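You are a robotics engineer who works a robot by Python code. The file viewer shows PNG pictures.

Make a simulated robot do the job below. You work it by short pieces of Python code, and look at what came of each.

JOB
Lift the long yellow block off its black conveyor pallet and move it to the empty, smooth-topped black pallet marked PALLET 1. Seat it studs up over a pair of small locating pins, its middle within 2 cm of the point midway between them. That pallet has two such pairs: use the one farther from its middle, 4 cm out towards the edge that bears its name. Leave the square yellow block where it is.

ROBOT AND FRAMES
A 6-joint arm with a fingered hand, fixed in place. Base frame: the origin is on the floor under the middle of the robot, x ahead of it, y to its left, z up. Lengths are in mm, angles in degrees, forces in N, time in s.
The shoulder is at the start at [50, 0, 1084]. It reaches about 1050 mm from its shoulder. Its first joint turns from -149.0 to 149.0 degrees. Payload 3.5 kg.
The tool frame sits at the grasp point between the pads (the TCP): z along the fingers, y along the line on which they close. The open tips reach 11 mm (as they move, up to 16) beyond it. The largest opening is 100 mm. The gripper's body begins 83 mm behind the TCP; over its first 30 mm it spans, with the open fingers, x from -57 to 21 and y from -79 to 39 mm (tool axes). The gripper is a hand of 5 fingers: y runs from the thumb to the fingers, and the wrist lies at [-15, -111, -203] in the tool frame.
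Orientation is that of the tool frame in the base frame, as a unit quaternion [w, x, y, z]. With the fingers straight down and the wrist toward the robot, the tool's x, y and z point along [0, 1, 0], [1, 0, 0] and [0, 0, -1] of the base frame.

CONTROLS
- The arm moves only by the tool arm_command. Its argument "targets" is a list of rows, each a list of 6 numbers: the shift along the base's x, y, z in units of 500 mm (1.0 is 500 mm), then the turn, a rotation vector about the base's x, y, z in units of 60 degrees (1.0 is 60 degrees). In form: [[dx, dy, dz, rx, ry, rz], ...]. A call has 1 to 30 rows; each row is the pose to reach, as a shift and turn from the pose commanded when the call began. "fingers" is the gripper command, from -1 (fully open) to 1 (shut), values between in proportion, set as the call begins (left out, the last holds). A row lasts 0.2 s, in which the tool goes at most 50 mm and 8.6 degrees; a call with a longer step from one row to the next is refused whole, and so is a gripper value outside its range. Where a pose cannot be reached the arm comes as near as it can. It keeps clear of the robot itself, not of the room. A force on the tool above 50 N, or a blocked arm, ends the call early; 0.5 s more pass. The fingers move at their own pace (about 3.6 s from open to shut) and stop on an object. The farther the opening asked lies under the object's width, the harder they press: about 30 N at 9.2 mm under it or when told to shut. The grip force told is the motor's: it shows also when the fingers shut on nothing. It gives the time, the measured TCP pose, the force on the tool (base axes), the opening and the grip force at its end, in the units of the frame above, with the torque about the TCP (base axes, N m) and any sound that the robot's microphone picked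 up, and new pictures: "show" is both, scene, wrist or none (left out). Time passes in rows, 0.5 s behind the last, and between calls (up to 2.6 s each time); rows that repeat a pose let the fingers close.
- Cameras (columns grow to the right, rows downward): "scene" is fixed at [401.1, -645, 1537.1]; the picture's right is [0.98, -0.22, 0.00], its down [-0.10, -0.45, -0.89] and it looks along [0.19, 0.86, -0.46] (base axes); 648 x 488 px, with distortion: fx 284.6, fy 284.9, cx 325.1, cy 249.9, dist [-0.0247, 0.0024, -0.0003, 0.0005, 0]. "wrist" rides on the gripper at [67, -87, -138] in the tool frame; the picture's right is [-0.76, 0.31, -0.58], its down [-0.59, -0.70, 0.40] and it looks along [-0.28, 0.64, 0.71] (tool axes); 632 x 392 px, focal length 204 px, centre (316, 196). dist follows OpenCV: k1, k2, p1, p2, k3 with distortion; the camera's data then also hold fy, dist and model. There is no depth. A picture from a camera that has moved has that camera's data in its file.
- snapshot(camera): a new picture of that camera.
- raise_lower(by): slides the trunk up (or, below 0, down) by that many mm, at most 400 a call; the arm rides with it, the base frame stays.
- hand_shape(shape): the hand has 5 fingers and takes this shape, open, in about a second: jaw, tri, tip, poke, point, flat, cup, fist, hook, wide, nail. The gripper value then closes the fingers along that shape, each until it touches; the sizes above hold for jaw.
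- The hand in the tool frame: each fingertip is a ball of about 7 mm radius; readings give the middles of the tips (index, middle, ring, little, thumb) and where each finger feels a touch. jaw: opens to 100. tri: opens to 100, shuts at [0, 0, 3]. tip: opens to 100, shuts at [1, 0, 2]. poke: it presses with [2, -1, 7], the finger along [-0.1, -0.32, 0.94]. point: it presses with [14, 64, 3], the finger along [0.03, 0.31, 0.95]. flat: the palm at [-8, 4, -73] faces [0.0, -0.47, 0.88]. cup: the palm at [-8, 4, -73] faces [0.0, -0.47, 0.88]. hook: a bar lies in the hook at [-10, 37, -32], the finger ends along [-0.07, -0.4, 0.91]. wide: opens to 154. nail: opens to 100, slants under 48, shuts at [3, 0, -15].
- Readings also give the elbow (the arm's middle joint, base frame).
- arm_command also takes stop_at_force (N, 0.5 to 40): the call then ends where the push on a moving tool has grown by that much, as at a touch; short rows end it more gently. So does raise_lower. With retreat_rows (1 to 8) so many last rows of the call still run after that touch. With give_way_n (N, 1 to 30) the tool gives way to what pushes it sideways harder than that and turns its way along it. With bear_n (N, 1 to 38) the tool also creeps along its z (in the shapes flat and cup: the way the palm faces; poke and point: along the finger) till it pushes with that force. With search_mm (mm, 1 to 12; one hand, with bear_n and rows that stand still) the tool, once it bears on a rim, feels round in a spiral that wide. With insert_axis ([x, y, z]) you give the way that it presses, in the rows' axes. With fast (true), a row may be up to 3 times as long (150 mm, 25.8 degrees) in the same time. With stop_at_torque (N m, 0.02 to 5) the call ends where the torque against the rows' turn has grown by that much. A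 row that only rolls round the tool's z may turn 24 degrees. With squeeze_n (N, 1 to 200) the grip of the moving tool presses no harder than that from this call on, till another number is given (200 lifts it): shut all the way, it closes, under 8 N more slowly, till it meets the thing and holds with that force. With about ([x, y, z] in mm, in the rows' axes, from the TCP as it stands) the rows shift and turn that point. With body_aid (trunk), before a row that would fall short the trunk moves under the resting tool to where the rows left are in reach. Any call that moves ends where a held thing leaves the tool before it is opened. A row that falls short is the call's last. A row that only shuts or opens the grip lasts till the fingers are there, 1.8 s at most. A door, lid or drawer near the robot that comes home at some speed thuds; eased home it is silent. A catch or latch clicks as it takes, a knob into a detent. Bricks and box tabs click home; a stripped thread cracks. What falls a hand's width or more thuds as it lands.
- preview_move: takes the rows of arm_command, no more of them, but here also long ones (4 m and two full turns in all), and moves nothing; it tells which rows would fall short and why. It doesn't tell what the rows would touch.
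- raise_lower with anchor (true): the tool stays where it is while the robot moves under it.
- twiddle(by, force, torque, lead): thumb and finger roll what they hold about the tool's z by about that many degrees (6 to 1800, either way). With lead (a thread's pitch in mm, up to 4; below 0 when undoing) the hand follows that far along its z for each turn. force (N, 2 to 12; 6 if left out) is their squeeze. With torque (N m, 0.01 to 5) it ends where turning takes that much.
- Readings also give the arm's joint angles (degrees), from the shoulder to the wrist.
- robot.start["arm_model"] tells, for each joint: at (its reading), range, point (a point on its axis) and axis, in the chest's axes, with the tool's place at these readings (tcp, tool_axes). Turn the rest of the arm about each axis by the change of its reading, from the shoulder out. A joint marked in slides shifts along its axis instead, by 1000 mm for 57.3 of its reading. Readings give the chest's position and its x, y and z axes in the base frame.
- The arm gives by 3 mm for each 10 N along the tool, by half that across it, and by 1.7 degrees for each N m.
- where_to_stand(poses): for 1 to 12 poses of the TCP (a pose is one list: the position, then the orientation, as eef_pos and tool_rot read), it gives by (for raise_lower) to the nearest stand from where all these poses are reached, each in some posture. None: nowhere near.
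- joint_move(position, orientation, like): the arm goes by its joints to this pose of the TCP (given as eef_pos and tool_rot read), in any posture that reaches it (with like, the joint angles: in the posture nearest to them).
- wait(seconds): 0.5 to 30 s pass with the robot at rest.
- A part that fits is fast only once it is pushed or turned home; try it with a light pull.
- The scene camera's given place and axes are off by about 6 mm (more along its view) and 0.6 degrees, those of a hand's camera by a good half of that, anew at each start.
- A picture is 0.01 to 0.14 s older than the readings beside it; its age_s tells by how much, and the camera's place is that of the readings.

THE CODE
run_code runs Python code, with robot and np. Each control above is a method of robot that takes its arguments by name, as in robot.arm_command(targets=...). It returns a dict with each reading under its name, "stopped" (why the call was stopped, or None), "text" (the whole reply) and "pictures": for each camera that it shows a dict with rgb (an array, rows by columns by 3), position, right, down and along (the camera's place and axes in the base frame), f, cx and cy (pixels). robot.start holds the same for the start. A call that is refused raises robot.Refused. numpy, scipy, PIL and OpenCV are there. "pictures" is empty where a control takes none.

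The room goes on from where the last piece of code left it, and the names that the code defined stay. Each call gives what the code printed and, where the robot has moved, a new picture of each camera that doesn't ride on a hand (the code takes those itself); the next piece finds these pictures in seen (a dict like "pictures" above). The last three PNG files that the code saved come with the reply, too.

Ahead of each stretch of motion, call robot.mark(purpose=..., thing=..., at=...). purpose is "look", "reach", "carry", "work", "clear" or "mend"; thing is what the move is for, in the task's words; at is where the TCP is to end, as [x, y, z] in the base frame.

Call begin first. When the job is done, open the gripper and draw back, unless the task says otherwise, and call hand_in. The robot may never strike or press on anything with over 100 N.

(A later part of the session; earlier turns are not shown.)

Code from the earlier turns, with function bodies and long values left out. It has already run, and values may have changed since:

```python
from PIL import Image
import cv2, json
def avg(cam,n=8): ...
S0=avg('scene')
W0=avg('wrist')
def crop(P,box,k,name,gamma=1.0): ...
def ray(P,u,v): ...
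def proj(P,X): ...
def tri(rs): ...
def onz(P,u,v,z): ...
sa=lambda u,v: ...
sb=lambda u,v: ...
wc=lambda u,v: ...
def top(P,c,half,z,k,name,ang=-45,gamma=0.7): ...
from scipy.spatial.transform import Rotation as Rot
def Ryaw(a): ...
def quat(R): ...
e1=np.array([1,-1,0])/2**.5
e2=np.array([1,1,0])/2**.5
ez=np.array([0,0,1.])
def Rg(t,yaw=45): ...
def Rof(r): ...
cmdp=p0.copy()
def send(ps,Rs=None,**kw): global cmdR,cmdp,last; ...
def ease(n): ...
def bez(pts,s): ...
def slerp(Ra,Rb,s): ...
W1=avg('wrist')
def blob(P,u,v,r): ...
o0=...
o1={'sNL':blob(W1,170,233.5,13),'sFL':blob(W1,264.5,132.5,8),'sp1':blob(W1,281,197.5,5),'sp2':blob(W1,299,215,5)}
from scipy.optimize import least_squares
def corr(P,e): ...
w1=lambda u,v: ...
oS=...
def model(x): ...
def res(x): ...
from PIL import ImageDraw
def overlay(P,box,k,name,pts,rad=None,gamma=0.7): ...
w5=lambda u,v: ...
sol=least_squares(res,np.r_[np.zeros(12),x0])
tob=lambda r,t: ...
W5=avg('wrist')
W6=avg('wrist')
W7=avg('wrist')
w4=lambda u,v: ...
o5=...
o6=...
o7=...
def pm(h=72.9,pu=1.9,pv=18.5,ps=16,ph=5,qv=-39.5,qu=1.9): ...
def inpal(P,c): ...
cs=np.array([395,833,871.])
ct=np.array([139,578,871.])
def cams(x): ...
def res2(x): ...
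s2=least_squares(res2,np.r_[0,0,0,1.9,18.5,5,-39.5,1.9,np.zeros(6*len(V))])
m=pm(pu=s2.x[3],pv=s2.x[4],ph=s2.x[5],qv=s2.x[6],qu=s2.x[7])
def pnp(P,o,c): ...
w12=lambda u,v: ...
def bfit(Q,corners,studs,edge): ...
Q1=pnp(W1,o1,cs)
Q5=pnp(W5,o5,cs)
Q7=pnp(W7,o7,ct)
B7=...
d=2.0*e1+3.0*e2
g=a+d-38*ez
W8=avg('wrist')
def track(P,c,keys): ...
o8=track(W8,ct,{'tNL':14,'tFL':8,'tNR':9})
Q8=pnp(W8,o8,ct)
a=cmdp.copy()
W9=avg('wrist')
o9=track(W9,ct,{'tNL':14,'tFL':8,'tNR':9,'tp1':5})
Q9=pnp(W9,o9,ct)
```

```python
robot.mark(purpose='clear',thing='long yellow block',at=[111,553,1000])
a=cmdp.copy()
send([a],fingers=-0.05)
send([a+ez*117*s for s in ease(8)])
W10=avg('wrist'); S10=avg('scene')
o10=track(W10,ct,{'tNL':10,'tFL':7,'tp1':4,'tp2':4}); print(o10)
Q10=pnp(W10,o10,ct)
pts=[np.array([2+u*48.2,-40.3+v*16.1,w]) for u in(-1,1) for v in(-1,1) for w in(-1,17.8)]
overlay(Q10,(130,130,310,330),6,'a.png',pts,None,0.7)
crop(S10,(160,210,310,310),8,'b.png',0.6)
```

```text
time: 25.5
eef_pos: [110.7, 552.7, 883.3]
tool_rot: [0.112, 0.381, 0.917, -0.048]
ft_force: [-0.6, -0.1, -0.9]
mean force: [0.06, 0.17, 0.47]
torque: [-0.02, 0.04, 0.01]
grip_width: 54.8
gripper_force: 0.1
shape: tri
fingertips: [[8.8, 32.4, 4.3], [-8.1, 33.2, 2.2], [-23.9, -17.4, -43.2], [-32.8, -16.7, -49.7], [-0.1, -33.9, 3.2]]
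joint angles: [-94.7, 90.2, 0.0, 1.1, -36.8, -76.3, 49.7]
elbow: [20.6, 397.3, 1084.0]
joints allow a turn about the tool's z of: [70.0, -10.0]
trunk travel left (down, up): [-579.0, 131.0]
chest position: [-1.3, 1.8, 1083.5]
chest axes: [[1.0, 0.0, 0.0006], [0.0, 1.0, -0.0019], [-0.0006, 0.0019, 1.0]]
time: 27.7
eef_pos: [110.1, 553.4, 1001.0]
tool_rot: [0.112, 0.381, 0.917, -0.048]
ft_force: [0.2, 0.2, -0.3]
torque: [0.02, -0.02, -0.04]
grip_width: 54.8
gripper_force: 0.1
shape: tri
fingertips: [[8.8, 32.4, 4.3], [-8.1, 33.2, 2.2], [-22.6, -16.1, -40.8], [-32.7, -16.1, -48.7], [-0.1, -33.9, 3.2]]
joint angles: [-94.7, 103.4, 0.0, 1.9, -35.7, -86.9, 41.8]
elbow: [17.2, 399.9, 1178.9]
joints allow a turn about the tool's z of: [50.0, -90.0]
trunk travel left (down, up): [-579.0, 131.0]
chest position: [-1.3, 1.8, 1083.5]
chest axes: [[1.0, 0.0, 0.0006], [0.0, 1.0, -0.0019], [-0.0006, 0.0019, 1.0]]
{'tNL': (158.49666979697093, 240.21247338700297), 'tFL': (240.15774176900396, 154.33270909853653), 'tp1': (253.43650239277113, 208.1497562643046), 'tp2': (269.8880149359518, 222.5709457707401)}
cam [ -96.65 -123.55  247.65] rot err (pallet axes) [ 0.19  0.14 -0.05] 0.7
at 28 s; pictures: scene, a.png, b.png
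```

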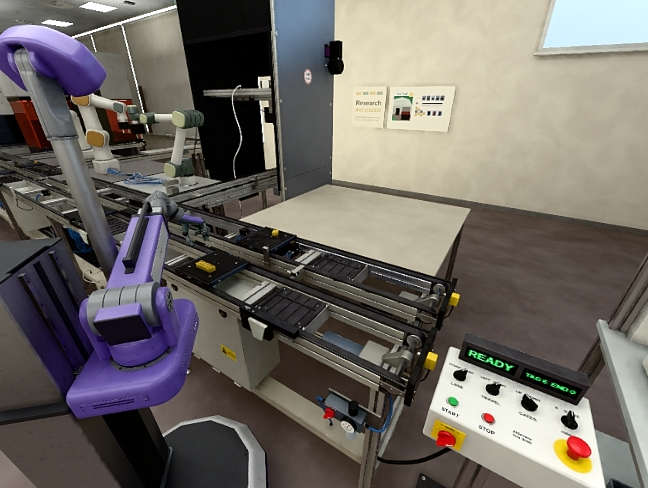

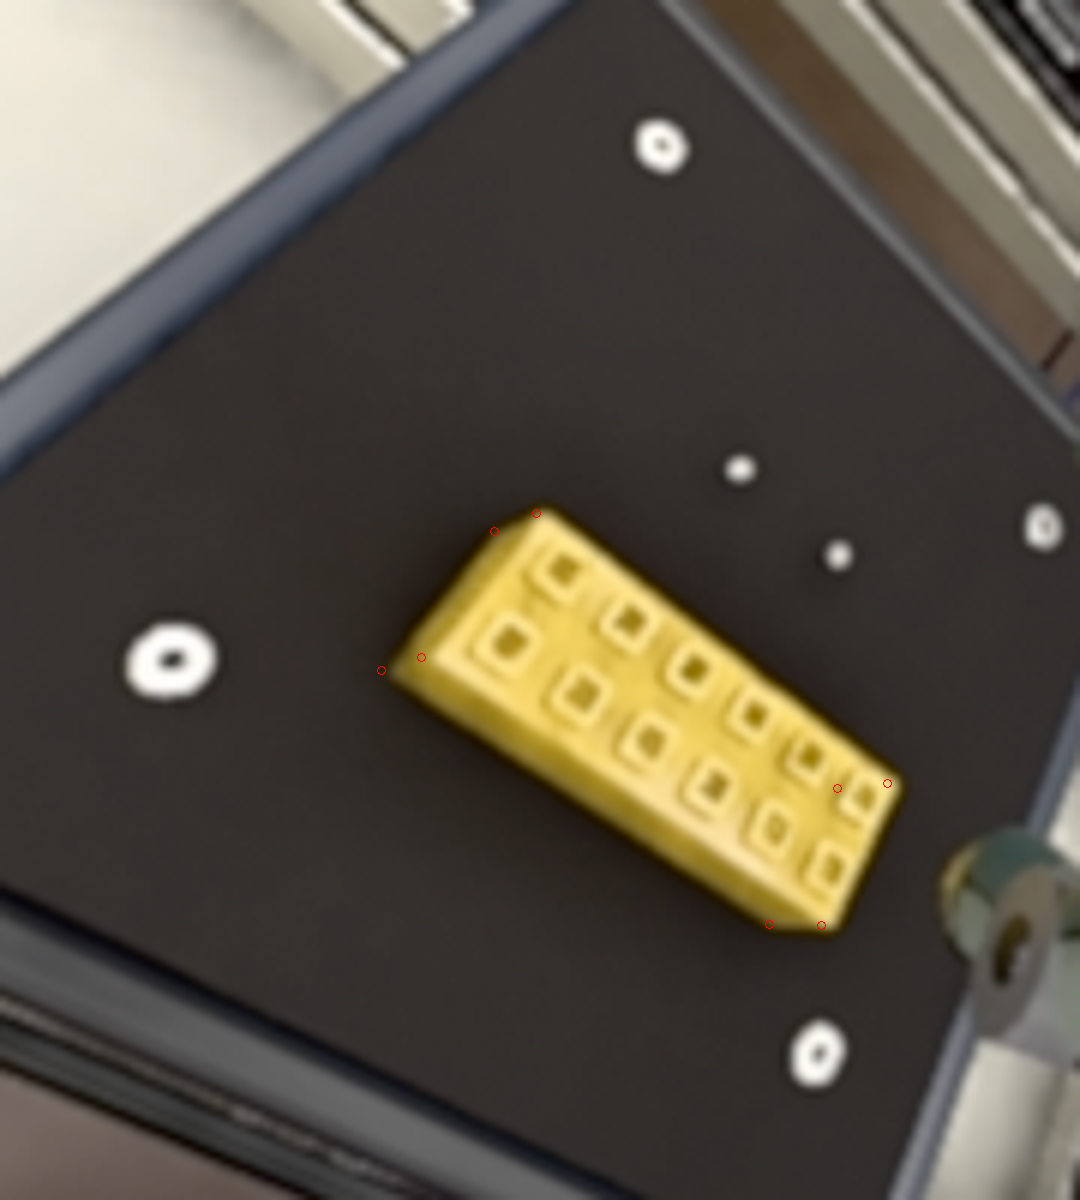

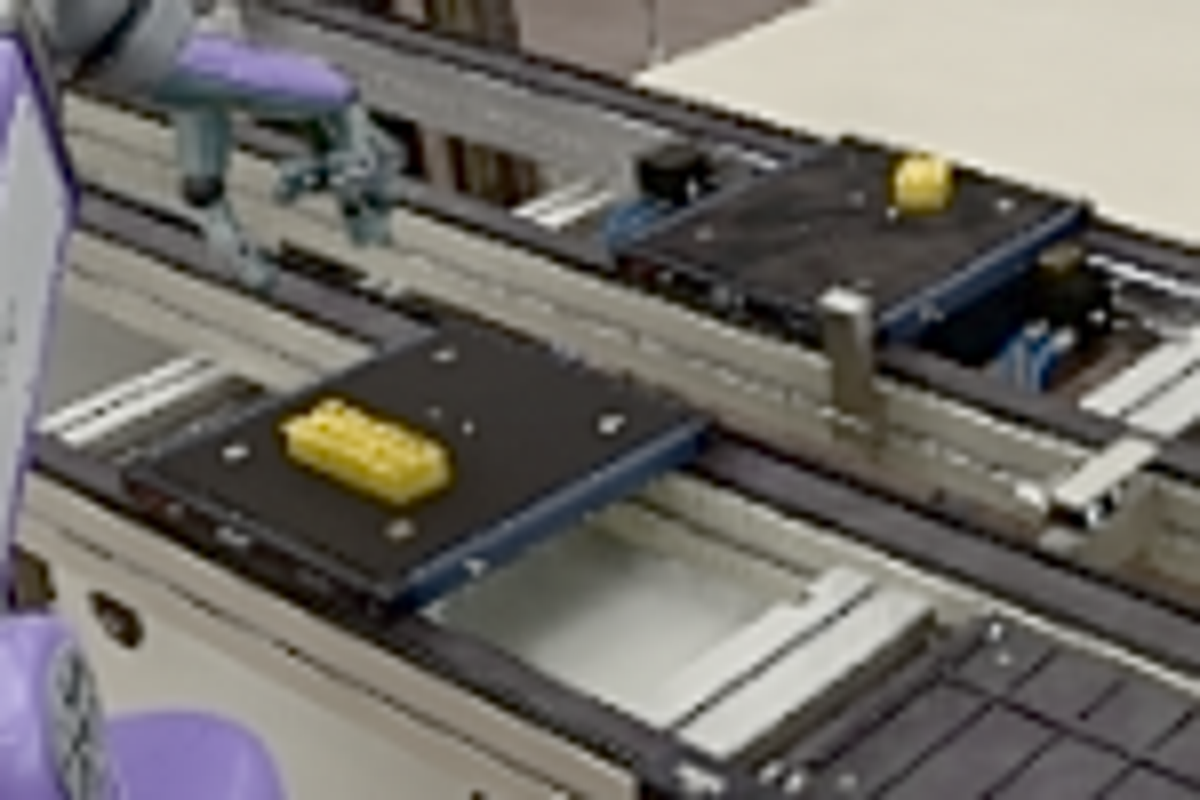

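```python
w6=lambda u,v:(130+u/6,130+v/6)
o10['tNR']=blob(W10,*w6(818,1054),9); o10['tFR']=blob(W10,*w6(1043,526),5.5)
Q10=pnp(W10,o10,ct); print({k:proj(Q10,np.array(m[k[1:]]))[0]-o10[k] for k in o10})
st10={(0,1):w6(565,570),(1,1):w6(631,620),(2,1):w6(694,668),(3,1):w6(755,714),(4,1):w6(811,757),(5,1):w6(865,797),(0,-1):w6(511,642),(1,-1):w6(583,693),(2,-1):w6(650,741),(3,-1):w6(713,787),(4,-1):w6(775,828),(5,-1):w6(832,868)}
c10=dict(BNL=w6(388,673),TNL=w6(430,660),TFL=w6(543,507),TFR=w6(903,782))
bfit(Q10,c10,st10,w6(760,920))
st9={(0,1):w12(615,293),(1,1):w12(773,455),(2,1):w12(918,605),(3,1):w12(1053,741),(0,-1):w12(513,492),(1,-1):w12(685,657),(2,-1):w12(843,805),(3,-1):w12(990,943)}
c9=dict(BNL=w12(117,583),TNL=w12(315,522),TFL=w12(538,124))
# free bundle: no assumption of the pattern's heights except that the screws define the top
VV=[(inpal(W0,ct),{k:v for k,v in o0.items() if k[0]=='t'}),(inpal(W7,ct),o7),(inpal(W8,ct),o8),(inpal(W9,ct),{**o9,**st9,**c9}),(inpal(W10,ct),{**o10,**{k:st10[k] for k in st9},**{k:c10[k] for k in c9}})]
for k in list(st9)+list(c9): print(k,*tri([ray(Q9,*VV[3][1][k]),ray(Q10,*VV[4][1][k])]))
# scene check: silhouette centroid against height
def ycent(P,box):
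    a=np.asarray(P['rgb'],float)[box[1]:box[3],box[0]:box[2]]; y=(a[...,0]+a[...,1])/2-a[...,2]
    wgt=np.clip((y-25)/70,0,1); Y,X=np.mgrid[box[1]:box[3],box[0]:box[2]]+.5
    return np.array([(X*wgt).sum(),(Y*wgt).sum()])/wgt.sum(),wgt.sum()
Sp=corr(inpal(S10,ct),sol.x[6:12])
oS2={k:blob(S0,*v,2.6) for k,v in oS.items() if k[0]=='t'}
dd={k:np.array(v)-proj(Sp,np.array(m[k[1:]]))[0] for k,v in oS2.items()}; print(dd); off=np.mean(list(dd.values()),0)
print('seen',ycent(S10,(192,256,220,277)))
def hull(c):
    p=[np.array(c)+[u*48.2,v*16.1,w] for u in(-1,1) for v in(-1,1) for w in(0,18.8)]+[np.array(c)+[u*45,v*12.7,23.2] for u in(-1,1) for v in(-1,1)]
    return cv2.convexHull((proj(Sp,np.array(p))+off).astype(np.float32))
crop(S10,(185,250,230,285),26,'a.png',0.8); im=Image.open('a.png'); dr=ImageDraw.Draw(im)
for c,col in (((3.5,-40,0),'red'),((1.5,-41.5,5),'cyan')):
    h=hull(c); mo=cv2.moments(h); print(c,mo['m10']/mo['m00'],mo['m01']/mo['m00'],mo['m00'])
    dr.polygon([tuple((p[0]-[185,250])*26) for p in h],outline=col)
im.save('a.png')
```

```text
cam [ -97.55 -126.37  244.47] rot err (pallet axes) [ 0.97 -0.12 -0.03] 4.9
{'tNL': array([-0.02,  0.09]), 'tFL': array([0.02, 0.01]), 'tp1': array([0.03, 0.11]), 'tp2': array([-0.03, -0.02]), 'tNR': array([-0.25, -0.14]), 'tFR': array([ 0.34, -0.12])}
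block [  2.36 -40.15   0.2    0.     0.04   0.15] 2.24
(0, 1) [-37.25 -31.84  22.59] [0.1, 0.1]
(1, 1) [-21.59 -31.97  22.77] [0.0, 0.0]
(2, 1) [ -5.68 -32.04  22.74] [0.0, 0.0]
(3, 1) [ 10.59 -31.86  22.58] [0.1, 0.1]
(0, -1) [-37.14 -47.7   22.18] [0.0, 0.0]
(1, -1) [-21.04 -47.57  21.75] [0.0, 0.0]
(2, -1) [ -5.21 -47.67  21.87] [0.1, 0.1]
(3, -1) [ 10.52 -48.03  22.33] [0.1, 0.1]
BNL [-45.7  -56.37   0.17] [0.3, 0.3]
TNL [-45.93 -56.84  20.2 ] [0.3, 0.3]
TFL [-46.4  -23.8   19.66] [0.3, 0.3]
{'tFL': array([ 0.17, -0.03]), 'tFR': array([0.66, 0.41]), 'tNR': array([ 0.29, -0.5 ]), 'tNL': array([ 0.02, -0.63]), 'tp1': array([0.34, 0.09]), 'tp2': array([0.1 , 0.15]), 'tp3': array([ 0.75, -0.35]), 'tp4': array([ 0.36, -0.12])}
seen (array([205.72, 266.22]), np.float64(128.47500000000002))
(3.5, -40, 0) 205.9427416046521 266.8887417105135 151.1058888018597
(1.5, -41.5, 5) 205.1688832821487 265.9479108822034 151.36537921754643
at 28 s; pictures: a.png
```

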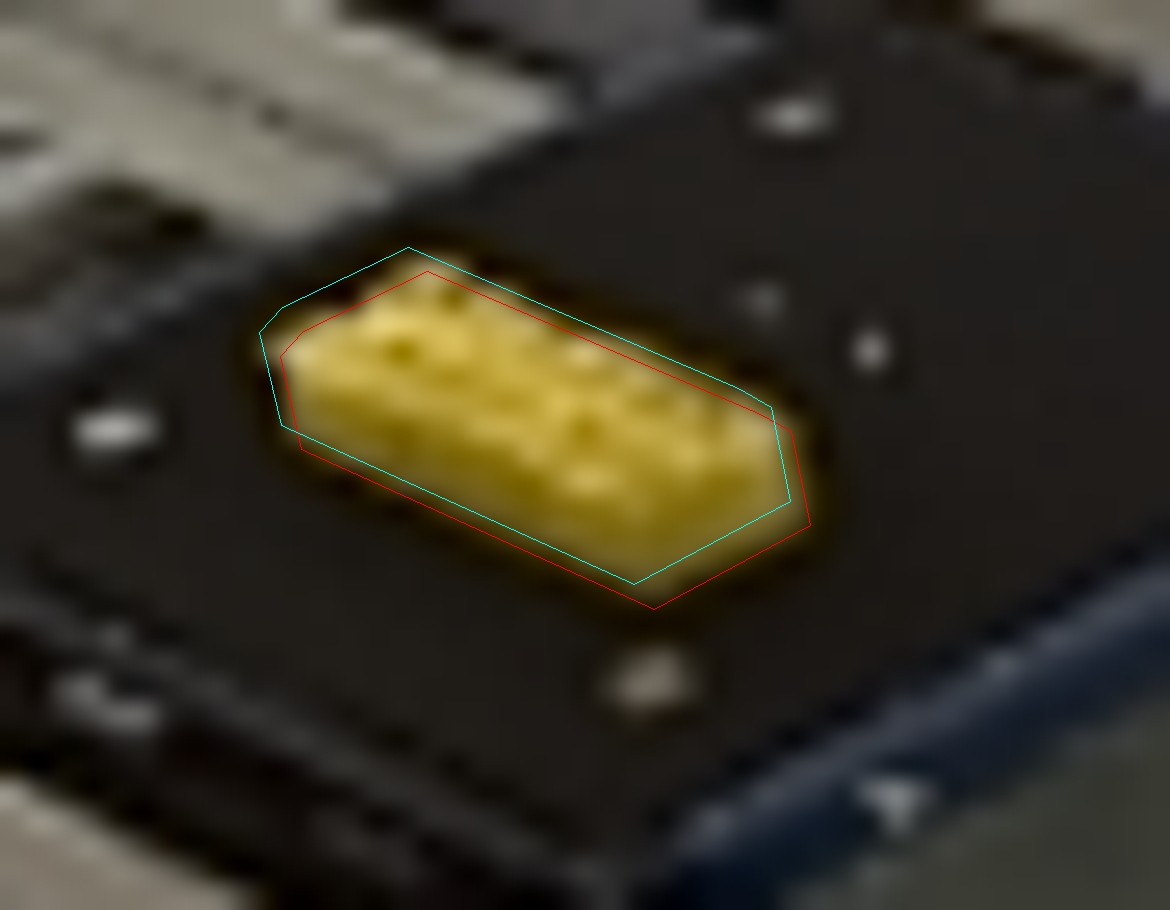

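Request:
hand_in()

```text
Handed in.
```

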